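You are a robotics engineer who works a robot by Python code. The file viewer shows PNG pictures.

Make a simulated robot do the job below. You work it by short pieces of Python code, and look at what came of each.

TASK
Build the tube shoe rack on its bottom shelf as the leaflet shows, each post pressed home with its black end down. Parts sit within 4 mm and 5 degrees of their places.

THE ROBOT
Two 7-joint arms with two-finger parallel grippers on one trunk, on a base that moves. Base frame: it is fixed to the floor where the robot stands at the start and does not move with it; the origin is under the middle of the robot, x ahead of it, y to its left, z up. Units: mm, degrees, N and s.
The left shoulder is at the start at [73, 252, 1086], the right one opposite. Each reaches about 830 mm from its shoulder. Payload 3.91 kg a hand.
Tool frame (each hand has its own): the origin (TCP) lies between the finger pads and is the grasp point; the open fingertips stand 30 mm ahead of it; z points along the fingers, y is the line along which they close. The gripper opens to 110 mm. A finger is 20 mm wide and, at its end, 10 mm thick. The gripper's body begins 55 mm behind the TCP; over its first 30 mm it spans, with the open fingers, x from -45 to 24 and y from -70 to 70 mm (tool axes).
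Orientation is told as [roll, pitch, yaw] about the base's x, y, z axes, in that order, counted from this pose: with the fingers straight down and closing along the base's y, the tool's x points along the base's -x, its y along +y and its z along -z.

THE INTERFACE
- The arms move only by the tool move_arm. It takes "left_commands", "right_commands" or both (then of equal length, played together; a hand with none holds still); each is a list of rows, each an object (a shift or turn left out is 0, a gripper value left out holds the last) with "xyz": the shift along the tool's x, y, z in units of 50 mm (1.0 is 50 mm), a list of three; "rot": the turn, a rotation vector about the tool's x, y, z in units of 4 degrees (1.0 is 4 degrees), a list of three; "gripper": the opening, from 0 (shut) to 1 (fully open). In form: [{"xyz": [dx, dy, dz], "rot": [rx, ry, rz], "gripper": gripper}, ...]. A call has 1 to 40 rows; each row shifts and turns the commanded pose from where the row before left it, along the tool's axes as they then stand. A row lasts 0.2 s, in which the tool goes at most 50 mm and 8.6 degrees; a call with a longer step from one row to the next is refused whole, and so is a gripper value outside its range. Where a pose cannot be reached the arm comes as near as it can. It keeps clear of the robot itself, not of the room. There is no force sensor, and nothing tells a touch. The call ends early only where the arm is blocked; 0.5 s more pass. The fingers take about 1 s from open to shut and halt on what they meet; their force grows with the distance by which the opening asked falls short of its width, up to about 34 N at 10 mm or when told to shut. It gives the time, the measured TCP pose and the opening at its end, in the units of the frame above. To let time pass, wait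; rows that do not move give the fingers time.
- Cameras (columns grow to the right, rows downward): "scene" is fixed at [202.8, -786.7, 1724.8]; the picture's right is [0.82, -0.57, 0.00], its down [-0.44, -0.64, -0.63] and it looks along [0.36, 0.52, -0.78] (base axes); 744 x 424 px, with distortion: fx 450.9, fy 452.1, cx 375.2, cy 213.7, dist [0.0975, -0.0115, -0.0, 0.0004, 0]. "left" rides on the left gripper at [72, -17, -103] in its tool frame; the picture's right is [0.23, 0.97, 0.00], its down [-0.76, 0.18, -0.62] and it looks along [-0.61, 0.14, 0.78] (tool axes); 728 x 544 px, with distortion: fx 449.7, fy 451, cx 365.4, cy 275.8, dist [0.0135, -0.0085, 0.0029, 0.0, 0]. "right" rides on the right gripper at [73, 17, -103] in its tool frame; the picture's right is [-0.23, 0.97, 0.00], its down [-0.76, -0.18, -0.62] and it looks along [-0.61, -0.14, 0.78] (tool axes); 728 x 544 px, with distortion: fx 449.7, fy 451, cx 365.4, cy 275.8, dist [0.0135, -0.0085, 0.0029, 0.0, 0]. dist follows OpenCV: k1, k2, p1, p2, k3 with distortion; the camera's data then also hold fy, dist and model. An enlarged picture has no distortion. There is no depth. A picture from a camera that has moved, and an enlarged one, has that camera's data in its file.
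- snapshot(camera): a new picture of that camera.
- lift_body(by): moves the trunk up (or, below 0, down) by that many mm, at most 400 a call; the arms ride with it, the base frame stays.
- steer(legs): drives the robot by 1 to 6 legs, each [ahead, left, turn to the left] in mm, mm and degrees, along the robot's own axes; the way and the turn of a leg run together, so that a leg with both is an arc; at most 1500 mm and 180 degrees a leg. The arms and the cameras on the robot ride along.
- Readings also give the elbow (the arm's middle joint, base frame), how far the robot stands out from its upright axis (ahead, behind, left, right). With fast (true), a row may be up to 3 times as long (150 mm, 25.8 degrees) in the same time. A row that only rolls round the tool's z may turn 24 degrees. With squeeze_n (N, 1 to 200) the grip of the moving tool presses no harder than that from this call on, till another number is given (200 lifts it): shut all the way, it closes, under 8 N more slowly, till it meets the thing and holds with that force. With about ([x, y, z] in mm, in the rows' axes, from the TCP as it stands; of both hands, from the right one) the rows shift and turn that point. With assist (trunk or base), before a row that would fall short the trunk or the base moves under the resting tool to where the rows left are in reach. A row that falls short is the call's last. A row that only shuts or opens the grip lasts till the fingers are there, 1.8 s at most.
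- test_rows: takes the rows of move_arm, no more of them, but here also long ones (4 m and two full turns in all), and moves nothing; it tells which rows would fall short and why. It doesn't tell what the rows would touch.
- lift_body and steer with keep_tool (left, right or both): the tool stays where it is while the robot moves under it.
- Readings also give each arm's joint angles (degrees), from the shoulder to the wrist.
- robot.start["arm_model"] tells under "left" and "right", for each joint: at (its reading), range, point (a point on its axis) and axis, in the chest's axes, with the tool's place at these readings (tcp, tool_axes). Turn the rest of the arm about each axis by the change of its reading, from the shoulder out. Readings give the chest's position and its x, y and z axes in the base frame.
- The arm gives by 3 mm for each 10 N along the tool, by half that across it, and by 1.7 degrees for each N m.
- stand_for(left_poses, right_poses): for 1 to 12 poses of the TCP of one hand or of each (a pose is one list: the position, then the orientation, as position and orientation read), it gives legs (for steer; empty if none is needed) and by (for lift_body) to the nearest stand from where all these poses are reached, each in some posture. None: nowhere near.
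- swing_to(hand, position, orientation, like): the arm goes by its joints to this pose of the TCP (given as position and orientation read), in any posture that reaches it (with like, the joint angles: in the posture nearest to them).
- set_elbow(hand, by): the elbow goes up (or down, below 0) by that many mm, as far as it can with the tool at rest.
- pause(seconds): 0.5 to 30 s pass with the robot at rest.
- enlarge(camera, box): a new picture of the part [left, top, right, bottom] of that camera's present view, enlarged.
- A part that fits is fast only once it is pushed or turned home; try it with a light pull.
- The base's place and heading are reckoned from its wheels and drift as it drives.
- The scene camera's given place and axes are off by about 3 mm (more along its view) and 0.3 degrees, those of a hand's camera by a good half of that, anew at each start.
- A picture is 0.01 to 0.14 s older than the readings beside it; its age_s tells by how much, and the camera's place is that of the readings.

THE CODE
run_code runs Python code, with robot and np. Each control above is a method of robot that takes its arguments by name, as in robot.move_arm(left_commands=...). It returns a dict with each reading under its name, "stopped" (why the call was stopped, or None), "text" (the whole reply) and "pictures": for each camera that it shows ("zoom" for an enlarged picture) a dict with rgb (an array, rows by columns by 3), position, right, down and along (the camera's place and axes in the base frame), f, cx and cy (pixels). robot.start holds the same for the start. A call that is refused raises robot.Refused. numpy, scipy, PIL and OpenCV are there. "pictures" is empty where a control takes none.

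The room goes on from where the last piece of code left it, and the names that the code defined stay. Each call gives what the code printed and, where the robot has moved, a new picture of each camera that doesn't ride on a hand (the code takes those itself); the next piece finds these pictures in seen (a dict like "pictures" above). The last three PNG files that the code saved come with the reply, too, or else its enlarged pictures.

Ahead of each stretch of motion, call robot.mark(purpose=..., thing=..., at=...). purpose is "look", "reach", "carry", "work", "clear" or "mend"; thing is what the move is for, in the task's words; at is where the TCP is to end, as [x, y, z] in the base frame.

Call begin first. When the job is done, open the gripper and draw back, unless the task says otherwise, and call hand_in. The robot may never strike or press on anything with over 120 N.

Request:
begin()

```text
The code runs in /workdir/runs/start0.
t: 0.0
left_position: [364.2, 36.3, 1102.8]
left_orientation: [0.0, 0.1, 0.1]
left_grip_width: 109.7
left_joint angles: [130.0, 14.3, -61.3, 109.8, 110.6, -115.2, 102.5]
left_elbow: [394.5, 313.1, 1152.0]
right_position: [304.4, -306.9, 1086.1]
right_orientation: [0.0, 0.0, -0.1]
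right_grip_width: 110.0
right_joint angles: [26.4, 116.2, 37.0, 134.1, 130.4, -92.1, 54.7]
right_elbow: [107.8, -544.2, 1245.0]
trunk travel left (down, up): [-350.0, 164.0]
robot x, y, heading: [-0.1, 1.2, -0.2]
stands out: [462.0, 306.0, 375.0, 620.0]
chest position: [56.0, -0.2, 1096.1]
chest axes: [[0.8595, 0.0, -0.5112], [0.0, 1.0, 0.0], [0.5112, 0.0, 0.8595]]
at 0 s; pictures: scene
```

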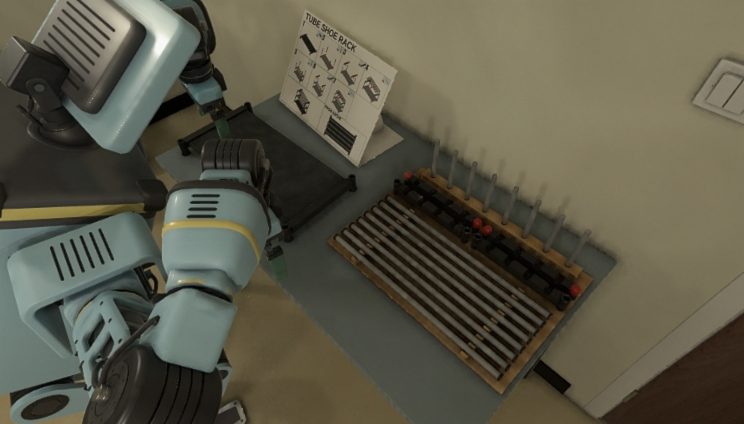

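```python
from PIL import Image
import json
def save(p,name):
    Image.fromarray(p['rgb']).save(name)
print(robot.start.keys())
print({k:v for k,v in robot.start.items() if k not in('pictures',)})
r=robot.enlarge(camera='scene',box=[270,0,410,170]); save(r['pictures']['zoom'],'z1.png'); print(r['pictures']['zoom']['rgb'].shape, r['text'])
r=robot.snapshot(camera='left'); save(r['pictures']['left'],'l.png')
print({k:v for k,v in r['pictures']['left'].items() if k!='rgb'})
r=robot.snapshot(camera='right'); save(r['pictures']['right'],'r.png')
```

```text
dict_keys(['stopped', 'text', 't', 'left_position', 'left_orientation', 'left_grip_width', 'left_joint angles', 'left_elbow', 'right_position', 'right_orientation', 'right_grip_width', 'right_joint angles', 'right_elbow', 'trunk travel left (down, up)', 'robot x, y, heading', 'stands out', 'chest position', 'chest axes', 'pictures', 'arm_model'])
{'stopped': None, 'text': 't: 0.0\nleft_position: [364.2, 36.3, 1102.8]\nleft_orientation: [0.0, 0.1, 0.1]\nleft_grip_width: 109.7\nleft_joint angles: [130.0, 14.3, -61.3, 109.8, 110.6, -115.2, 102.5]\nleft_elbow: [394.5, 313.1, 1152.0]\nright_position: [304.4, -306.9, 1086.1]\nright_orientation: [0.0, 0.0, -0.1]\nright_grip_width: 110.0\nright_joint angles: [26.4, 116.2, 37.0, 134.1, 130.4, -92.1, 54.7]\nright_elbow: [107.8, -544.2, 1245.0]\ntrunk travel left (down, up): [-350.0, 164.0]\nrobot x, y, heading: [-0.1, 1.2, -0.2]\nstands out: [462.0, 306.0, 375.0, 620.0]\nchest position: [56.0, -0.2, 1096.1]\nchest axes: [[0.8595, 0.0, -0.5112], [0.0, 1.0, 0.0], [0.5112, 0.0, 0.8595]]', 't': 0.0, 'left_position': [364.2, 36.3, 1102.8], 'left_orientation': [0.0, 0.1, 0.1], 'left_grip_width': 109.7, 'left_joint angles': [130.0, 14.3, -61.3, 109.8, 110.6, -115.2, 102.5], 'left_elbow':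 [394.5, 313.1, 1152.0], 'right_position': [304.4, -306.9, 1086.1], 'right_orientation': [0.0, 0.0, -0.1], 'right_grip_width': 110.0, 'right_joint angles': [26.4, 116.2, 37.0, 134.1, 130.4, -92.1, 54.7], 'right_elbow': [107.8, -544.2, 1245.0], 'trunk travel left (down, up)': [-350.0, 164.0], 'robot x, y, heading': [-0.1, 1.2, -0.2], 'stands out': [462.0, 306.0, 375.0, 620.0], 'chest position': [56.0, -0.2, 1096.1], 'chest axes': [[0.8595, 0.0, -0.5112], [0.0, 1.0, 0.0], [0.5112, 0.0, 0.8595]], 'arm_model': {'left': {'at': [129.98, 14.32, -61.34, 109.8, 110.63, -115.17, 102.5], 'range': [[-66.0, 170.0], [-23.0, 147.0], [-147.0, 147.0], [2.0, 144.0], [-164.0, 164.0], [-115.0, 115.0], [-172.0, 172.0]], 'point': [[20.0, 182.0, 0.0], [20.0, 252.0, 0.0], [94.1, 276.7, 62.1], [262.9, 308.8, 222.4], [244.5, 220.3, 271.2], [164.1, 35.7, 326.8], [192.2, 35.7, 279.5]], 'axis': [[0.0, -1.0, 0.0], [-0.6425, 0.0, 0.7663], [-0.7425, -0.2474, -0.6225], [0.6547, -0.4647, -0.5962], [0.3849, 0.8838, -0.2661], [-0.8395, 0.2155, -0.4988], [-0.5108, 0.0001, 0.8597]], 'slides': [False, False, False, False, False, False, False], 'tcp': [261.2, 35.6, 163.5], 'tool_axes': [[-0.8597, -0.001, -0.5108], [-0.0008, 1.0, -0.0006], [0.5108, -0.0001, -0.8597]]}, 'right': {'at': [26.4, 116.16, 36.96, 134.11, 130.4, -92.12, 54.73], 'range': [[-66.0, 170.0], [-23.0, 147.0], [-147.0, 147.0], [2.0, 144.0], [-164.0, 164.0], [-115.0, 115.0], [-172.0, 172.0]], 'point': [[20.0, -182.0, 0.0], [20.0, -252.0, 0.0], [0.4, -341.6, 39.4], [-31.0, -542.8, 156.6], [21.7, -476.4, 214.8], [121.6, -306.2, 283.1], [149.7, -306.2, 235.9]], 'axis': [[0.0, -1.0, 0.0], [-0.8957, 0.0, -0.4446], [-0.196, -0.8976, 0.3949], [-0.8575, 0.3522, 0.3751], [0.478, 0.8151, 0.3273], [0.7008, -0.5785, 0.4174], [0.5115, -0.0004, -0.8593]], 'slides':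 [False, False, False, False, False, False, False], 'tcp': [218.8, -306.2, 119.9], 'tool_axes': [[-0.8593, 0.0014, -0.5115], [0.0014, 1.0, 0.0004], [0.5115, -0.0004, -0.8593]]}}}
(423, 744, 3) 2.56 times; it has an f, cx and cy of its own
{'position': array([ 292. ,   19.6, 1206.8]), 'right': array([-2.284e-01,  9.736e-01,  8.000e-04]), 'down': array([0.7614, 0.1782, 0.6234]), 'along': array([ 0.6067,  0.143 , -0.7819]), 'f': 449.7, 'cx': 365.4, 'cy': 275.8, 'fy': 451.0, 'dist': array([ 0.0135, -0.0085,  0.0029,  0.    ,  0.    ]), 'model': 'radial', 'age_s': 0.015}
at 0 s; pictures: z1.png, l.png, r.png
```

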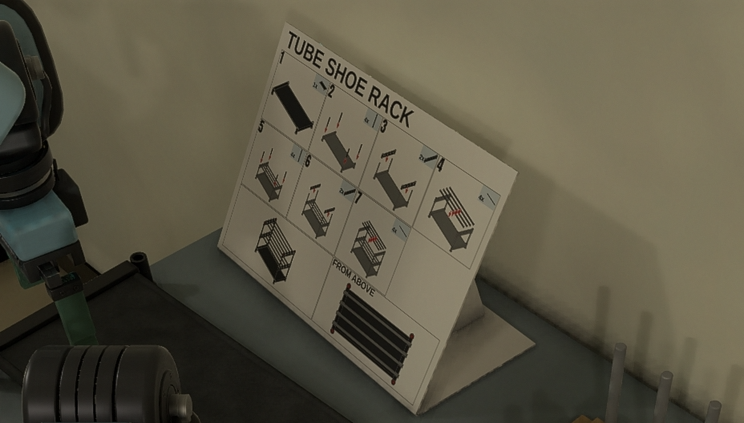

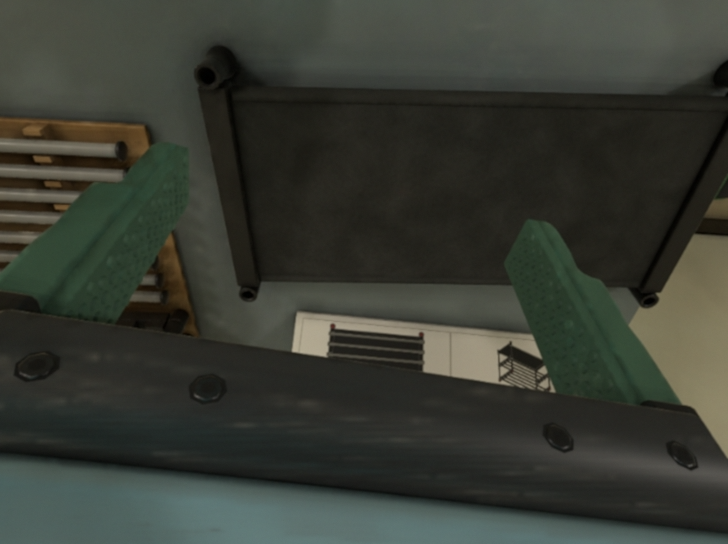

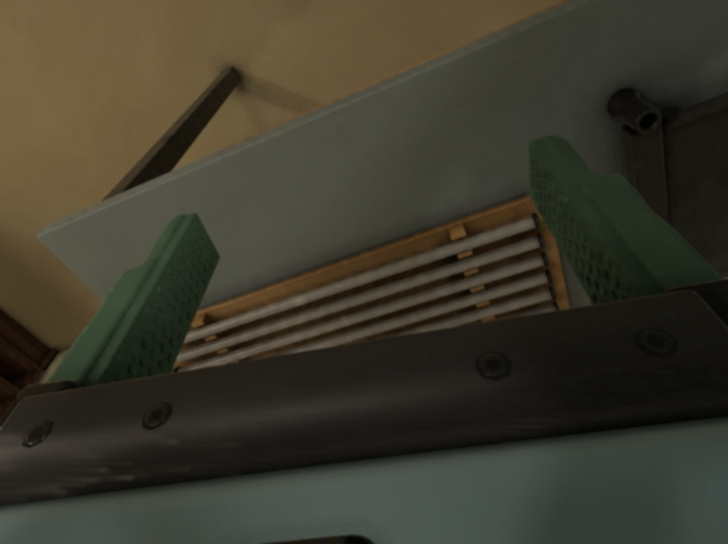

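```python
def zoom(cam,box,name,scale=1):
    r=robot.enlarge(camera=cam,box=box); p=r['pictures']['zoom']
    im=Image.fromarray(p['rgb'])
    if scale!=1: im=im.resize((int(im.width*scale),int(im.height*scale)),Image.LANCZOS)
    im.save(name); print(r['text'],p['rgb'].shape); return p
za=zoom('scene',[275,10,399,80],'z1.png',2)
zb=zoom('scene',[275,50,399,120],'z2.png',2)
zc=zoom('scene',[275,95,399,165],'z3.png',2)
```

```text
6.07 times; it has an f, cx and cy of its own (423, 744, 3)
6.05 times; it has an f, cx and cy of its own (423, 744, 3)
6.03 times; it has an f, cx and cy of its own (423, 744, 3)
at 0 s; pictures: z1.png, z2.png, z3.png
```

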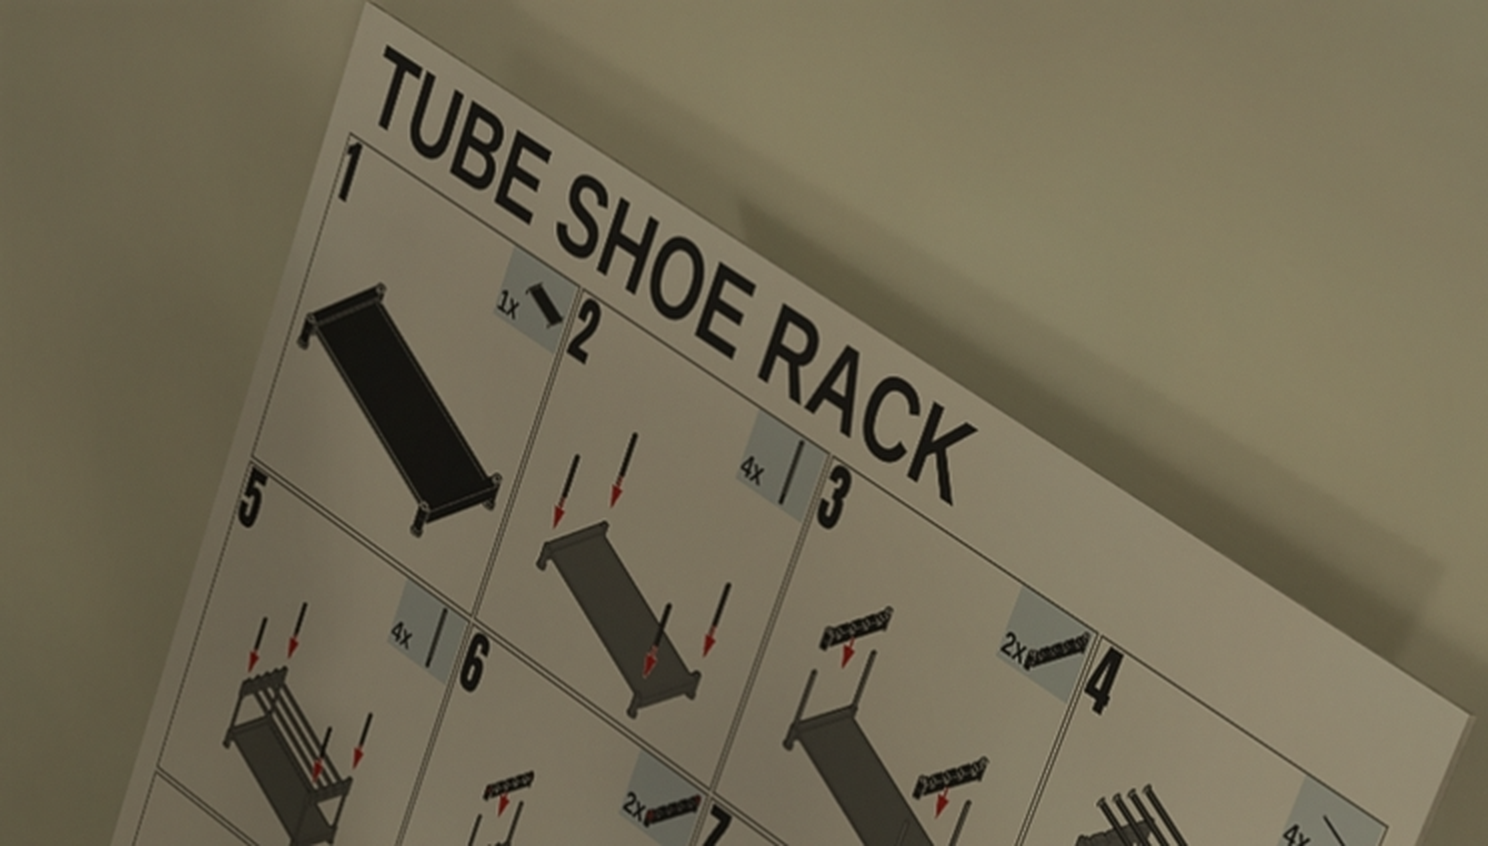

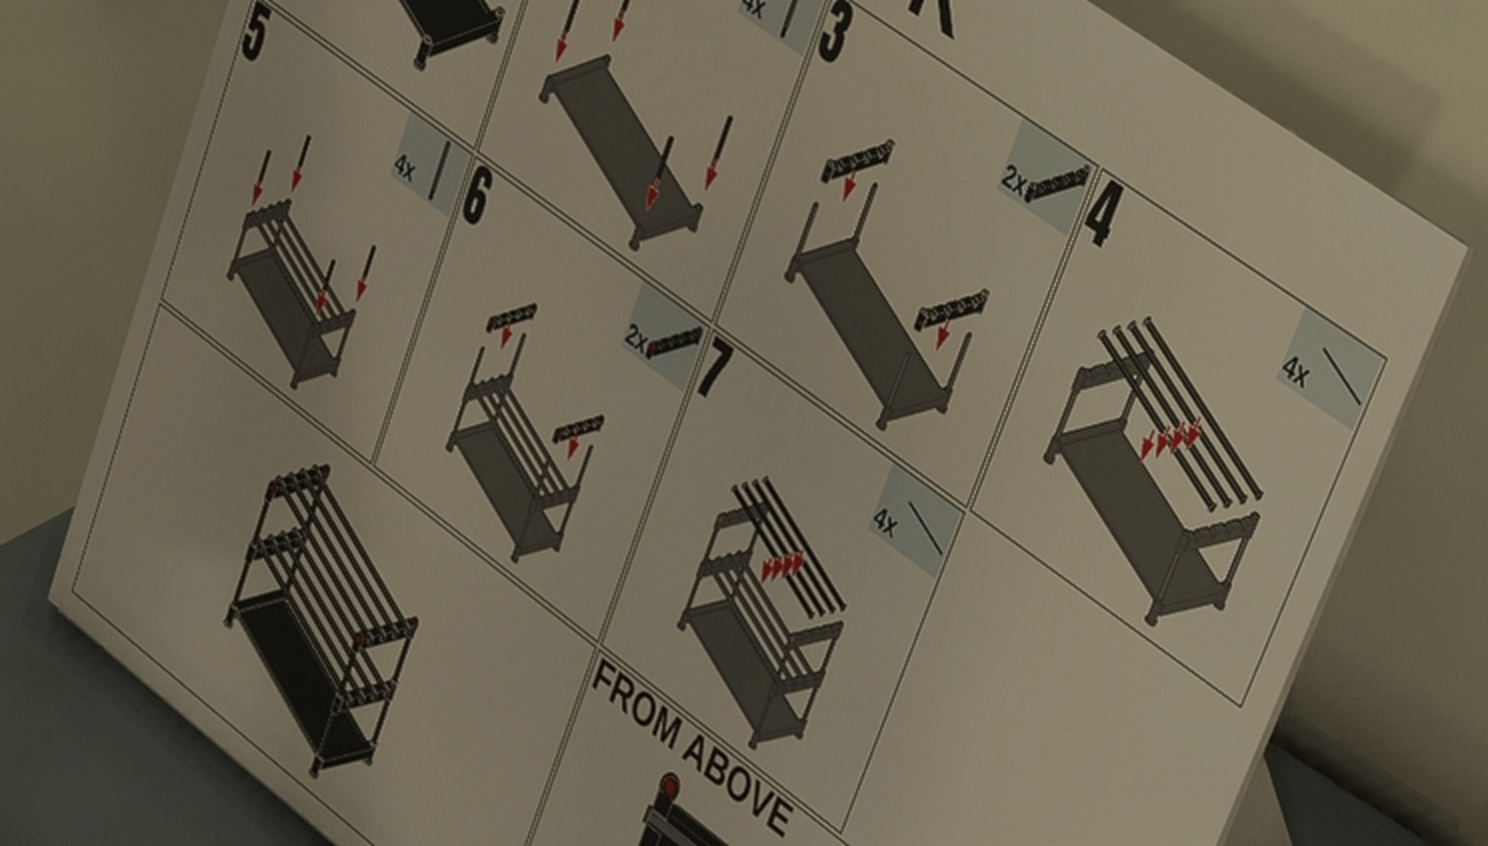

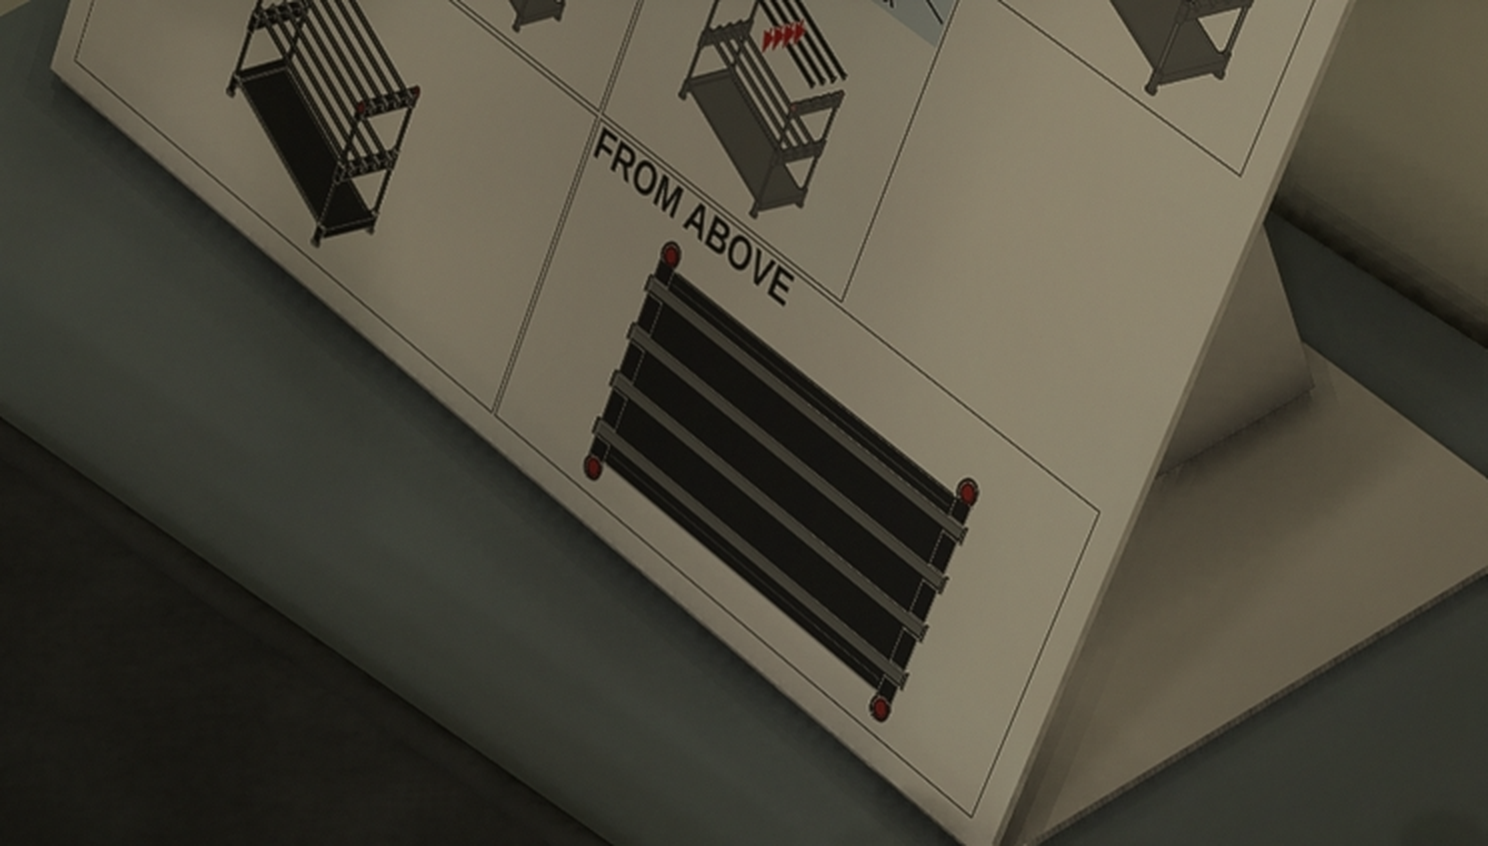

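```python
zd=zoom('scene',[320,120,640,400],'z1.png',2)
ze=zoom('scene',[380,130,504,250],'z2.png',2)
zf=zoom('scene',[470,190,610,320],'z3.png',2)
```

```text
1.54 times; it has an f, cx and cy of its own (423, 744, 3)
3.54 times; it has an f, cx and cy of its own (423, 744, 3)
3.29 times; it has an f, cx and cy of its own (423, 744, 3)
at 0 s; pictures: z1.png, z2.png, z3.png
```

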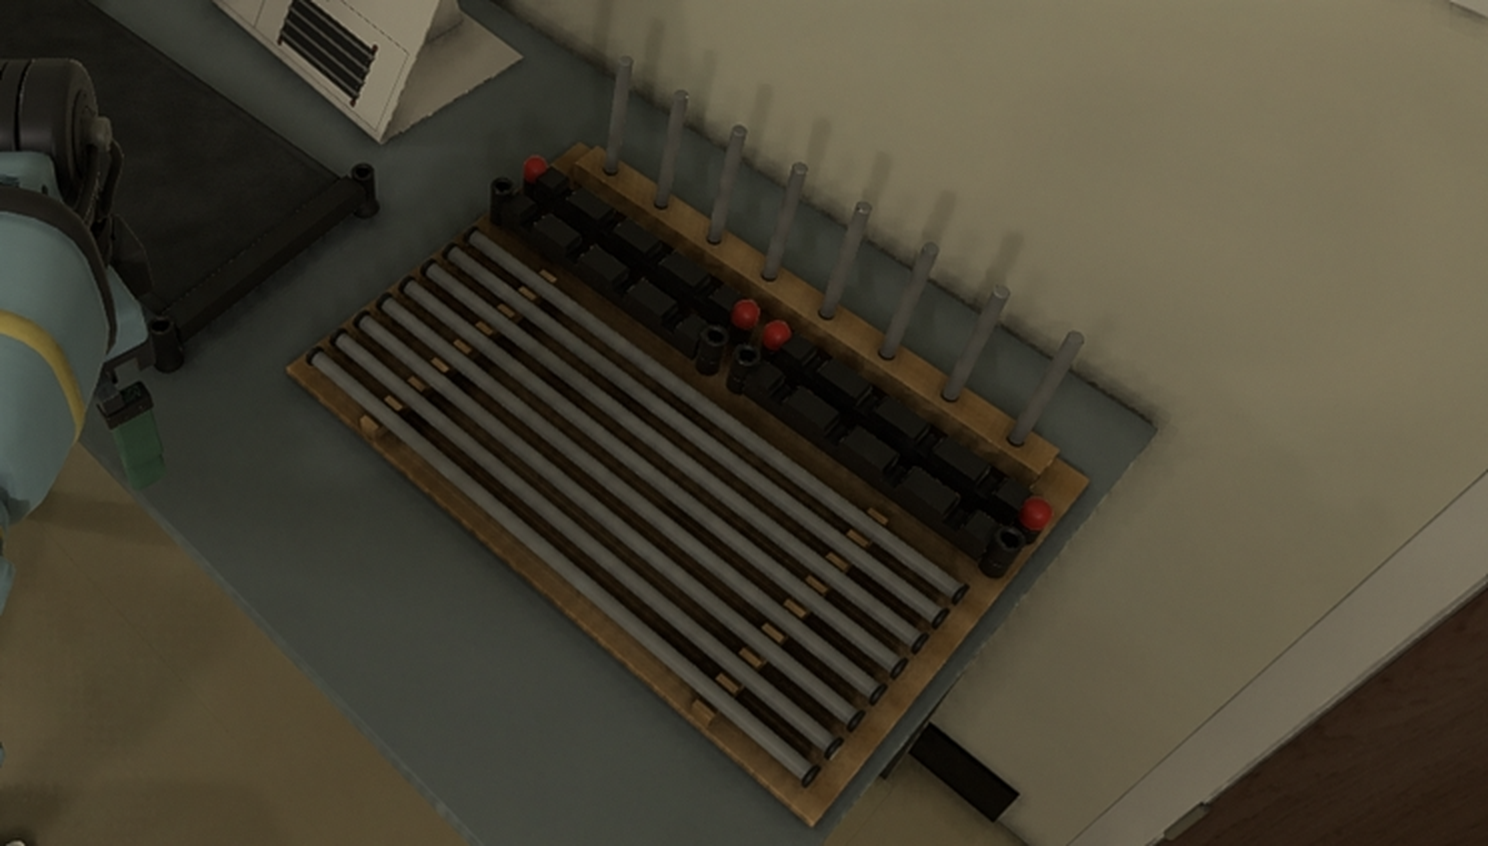

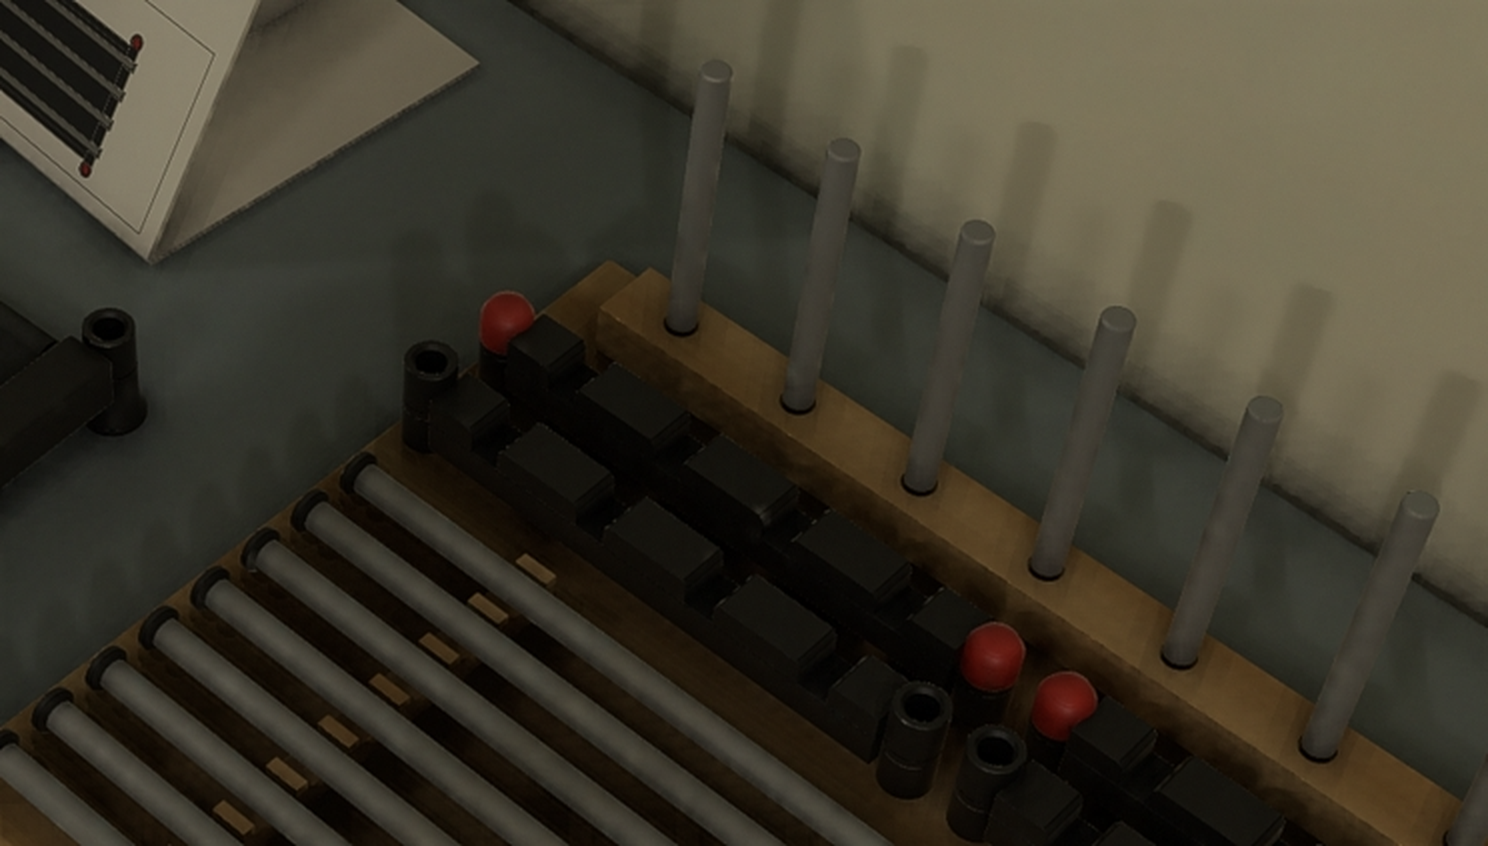

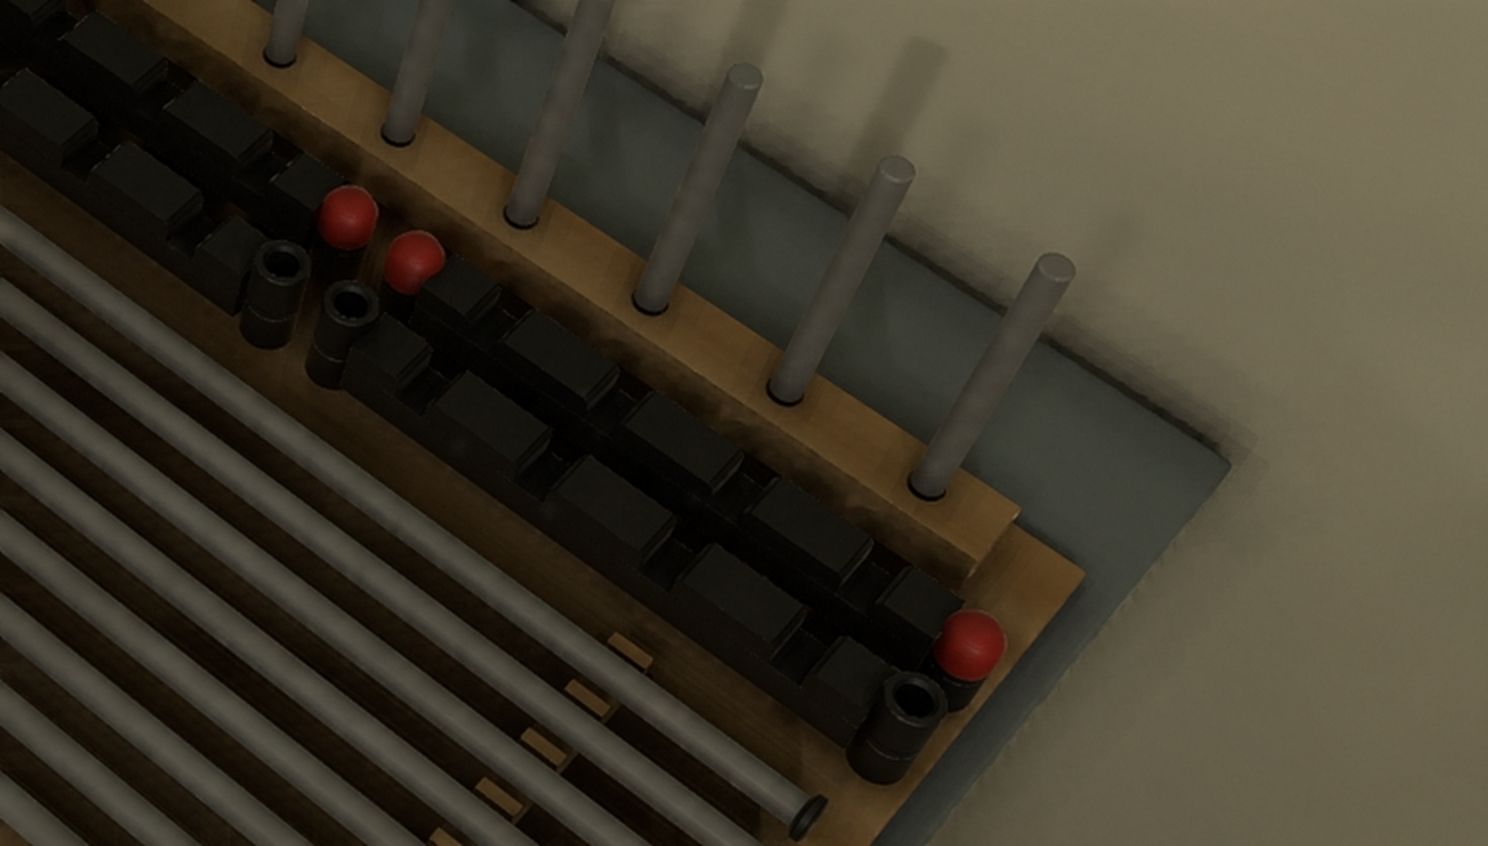

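```python
import cv2
from scipy.spatial.transform import Rotation as Rot
np.set_printoptions(precision=2,suppress=True,linewidth=150)
S0=robot.start['pictures']['scene']
print({k:v for k,v in S0.items() if k!='rgb'})
print({k:v for k,v in ze.items() if k!='rgb'})
def camR(p): return np.array([p['right'],p['down'],p['along']],float)
def camK(p): return np.array([[p['f'],0,p['cx']],[0,p.get('fy',p['f']),p['cy']],[0,0,1]],float)
def camD(p): return np.array(p['dist'],float) if p.get('dist') is not None else np.zeros(5)
def ray(p,u,v):
    x=cv2.undistortPoints(np.array([[[u,v]]],float),camK(p),camD(p))[0,0]
    d=camR(p).T@np.array([x[0],x[1],1.0]); return np.array(p['position'],float),d/np.linalg.norm(d)
def proj(p,X):
    X=np.atleast_2d(np.array(X,float)); Xc=(X-np.array(p['position']))@camR(p).T
    uv,_=cv2.projectPoints(Xc,np.zeros(3),np.zeros(3),camK(p),camD(p)); return uv[:,0,:]
def onz(p,u,v,z):
    o,d=ray(p,u,v); return o+d*(z-o[2])/d[2]
def tri(rs):
    A=np.zeros((3,3));b=np.zeros(3)
    for o,d in rs:
        M=np.eye(3)-np.outer(d,d);A+=M;b+=M@o
    X=np.linalg.solve(A,b); return X,[float(np.linalg.norm(np.cross(X-o,d))) for o,d in rs]
def bright(rgb,g=0.55):
    return (255*(rgb/255.)**g).astype(np.uint8)
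def zoom(cam,box,name=None,scale=1,g=0.6):
    r=robot.enlarge(camera=cam,box=[int(b) for b in box]); p=r['pictures']['zoom']
    if name:
        im=Image.fromarray(bright(p['rgb'],g))
        if scale!=1: im=im.resize((int(im.width*scale),int(im.height*scale)),Image.LANCZOS)
        im.save(name)
    return p
a=zoom('scene',[150,90,274,180],'z1.png',2)
b=zoom('scene',[260,165,384,250],'z2.png',2)
c=zoom('left',[170,30,320,320],'z3.png',2)
L0=robot.snapshot(camera='left')['pictures']['left'];R0=robot.snapshot(camera='right')['pictures']['right']
```

```text
{'position': array([ 202.8, -786.7, 1724.8]), 'right': array([ 0.82, -0.57,  0.  ]), 'down': array([-0.44, -0.64, -0.63]), 'along': array([ 0.36,  0.52, -0.78]), 'f': 450.9, 'cx': 375.2, 'cy': 213.7, 'fy': 452.1, 'dist': array([ 0.1 , -0.01, -0.  ,  0.  ,  0.  ]), 'model': 'radial', 'age_s': 0.073}
{'position': array([ 202.8, -786.7, 1724.8]), 'right': array([ 0.82, -0.57,  0.  ]), 'down': array([-0.44, -0.64, -0.63]), 'along': array([ 0.36,  0.52, -0.78]), 'f': 1598.4, 'cx': 137.0, 'cy': 295.0, 'age_s': 0.073}
at 0 s; pictures: z1.png, z2.png, z3.png
```

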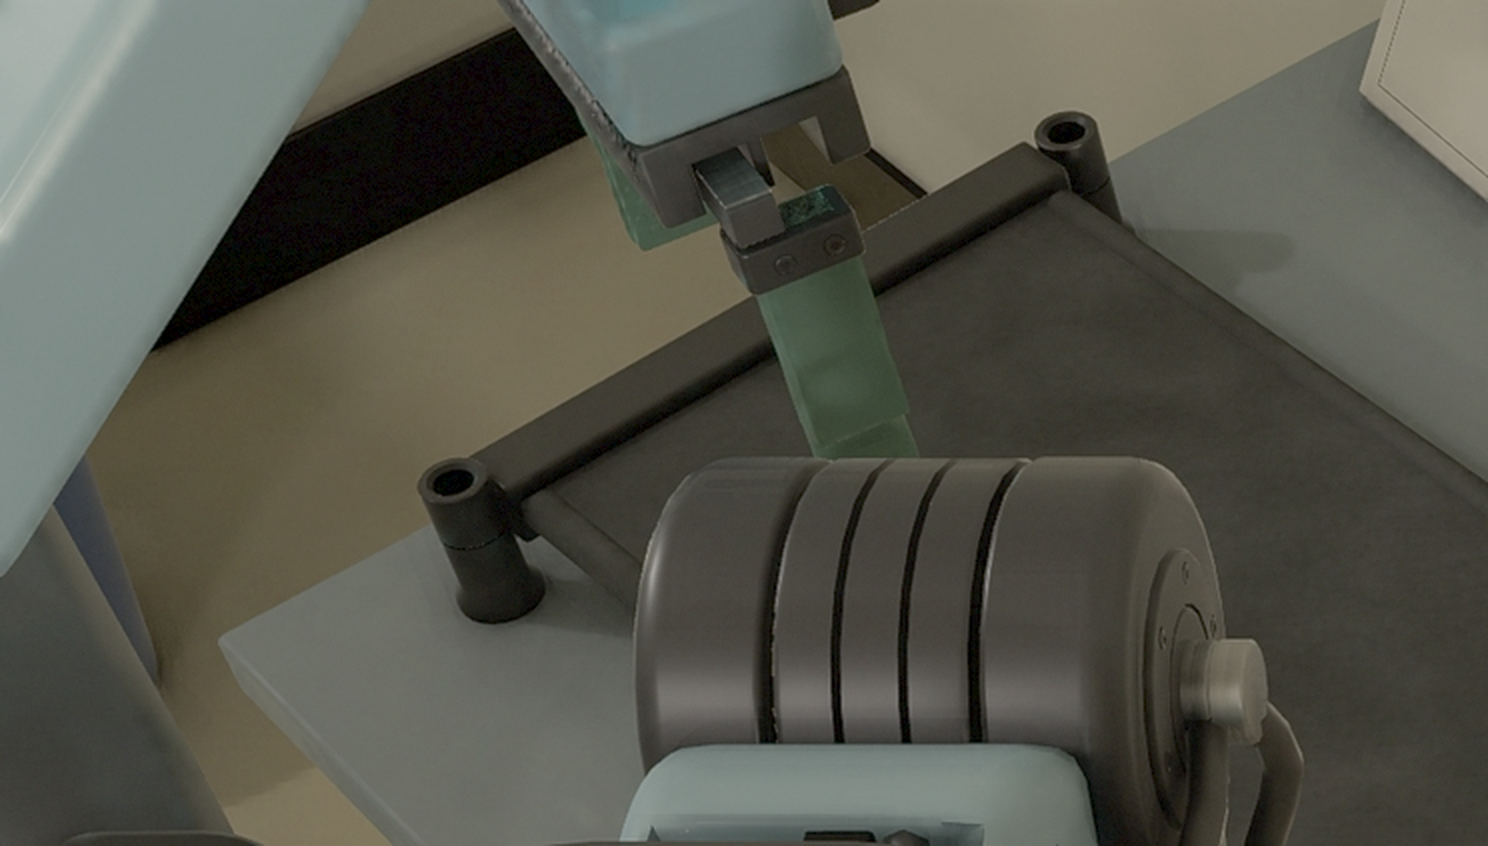

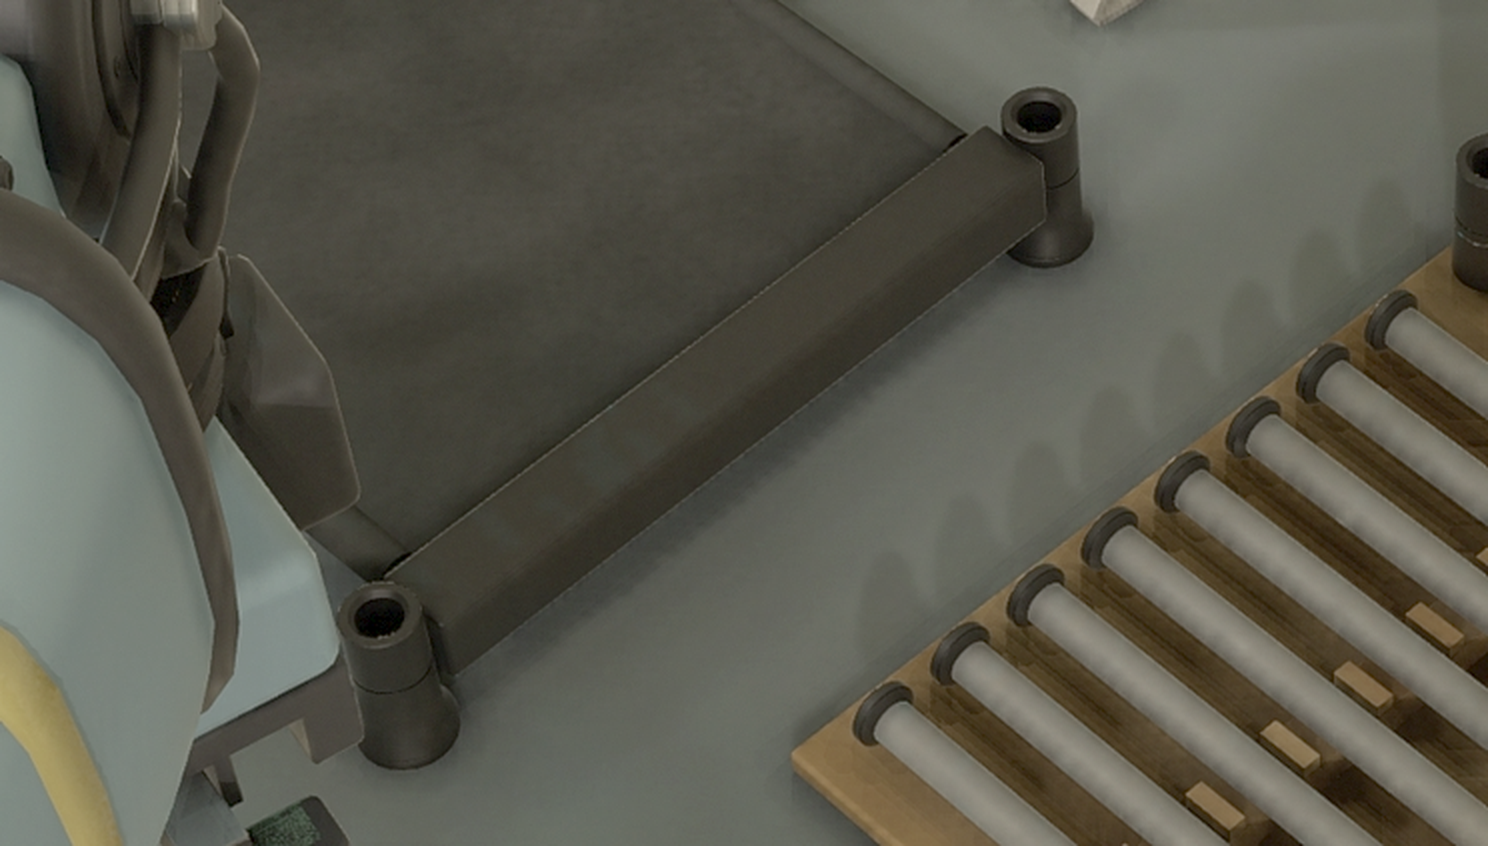

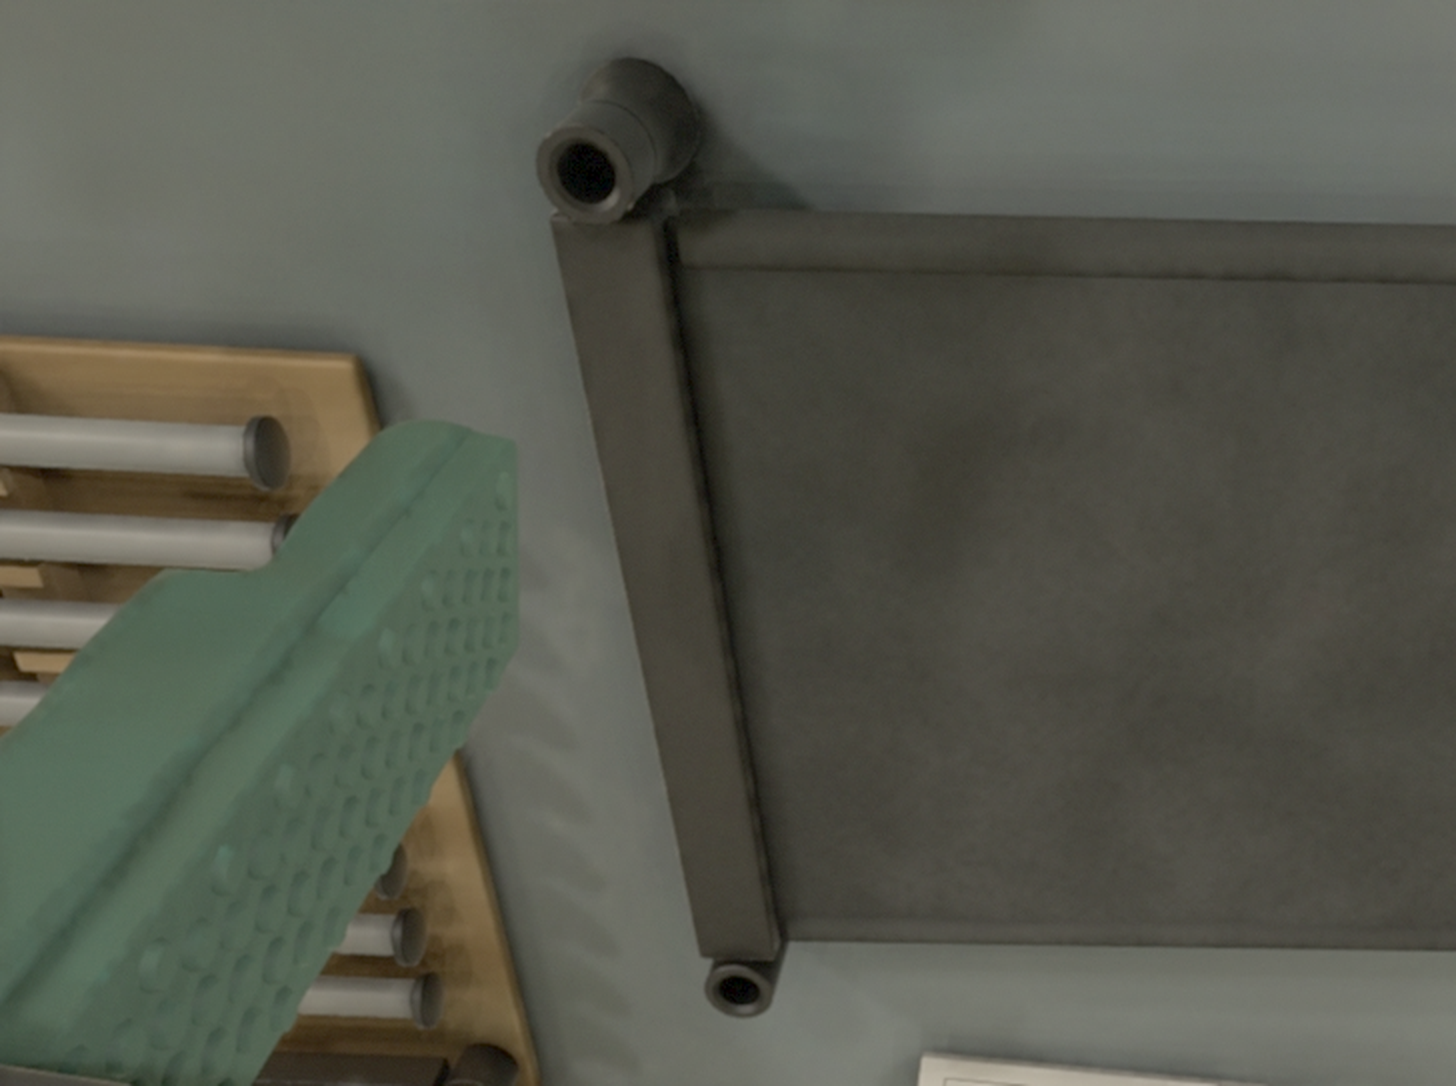

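```python
d=zoom('left',[600,40,728,330],'z1.png',2)
e=zoom('right',[590,70,711,160],'z2.png',2)
f_=zoom('left',[190,250,311,340],'z3.png',2)
```

```text
at 0 s; pictures: z1.png, z2.png, z3.png
```

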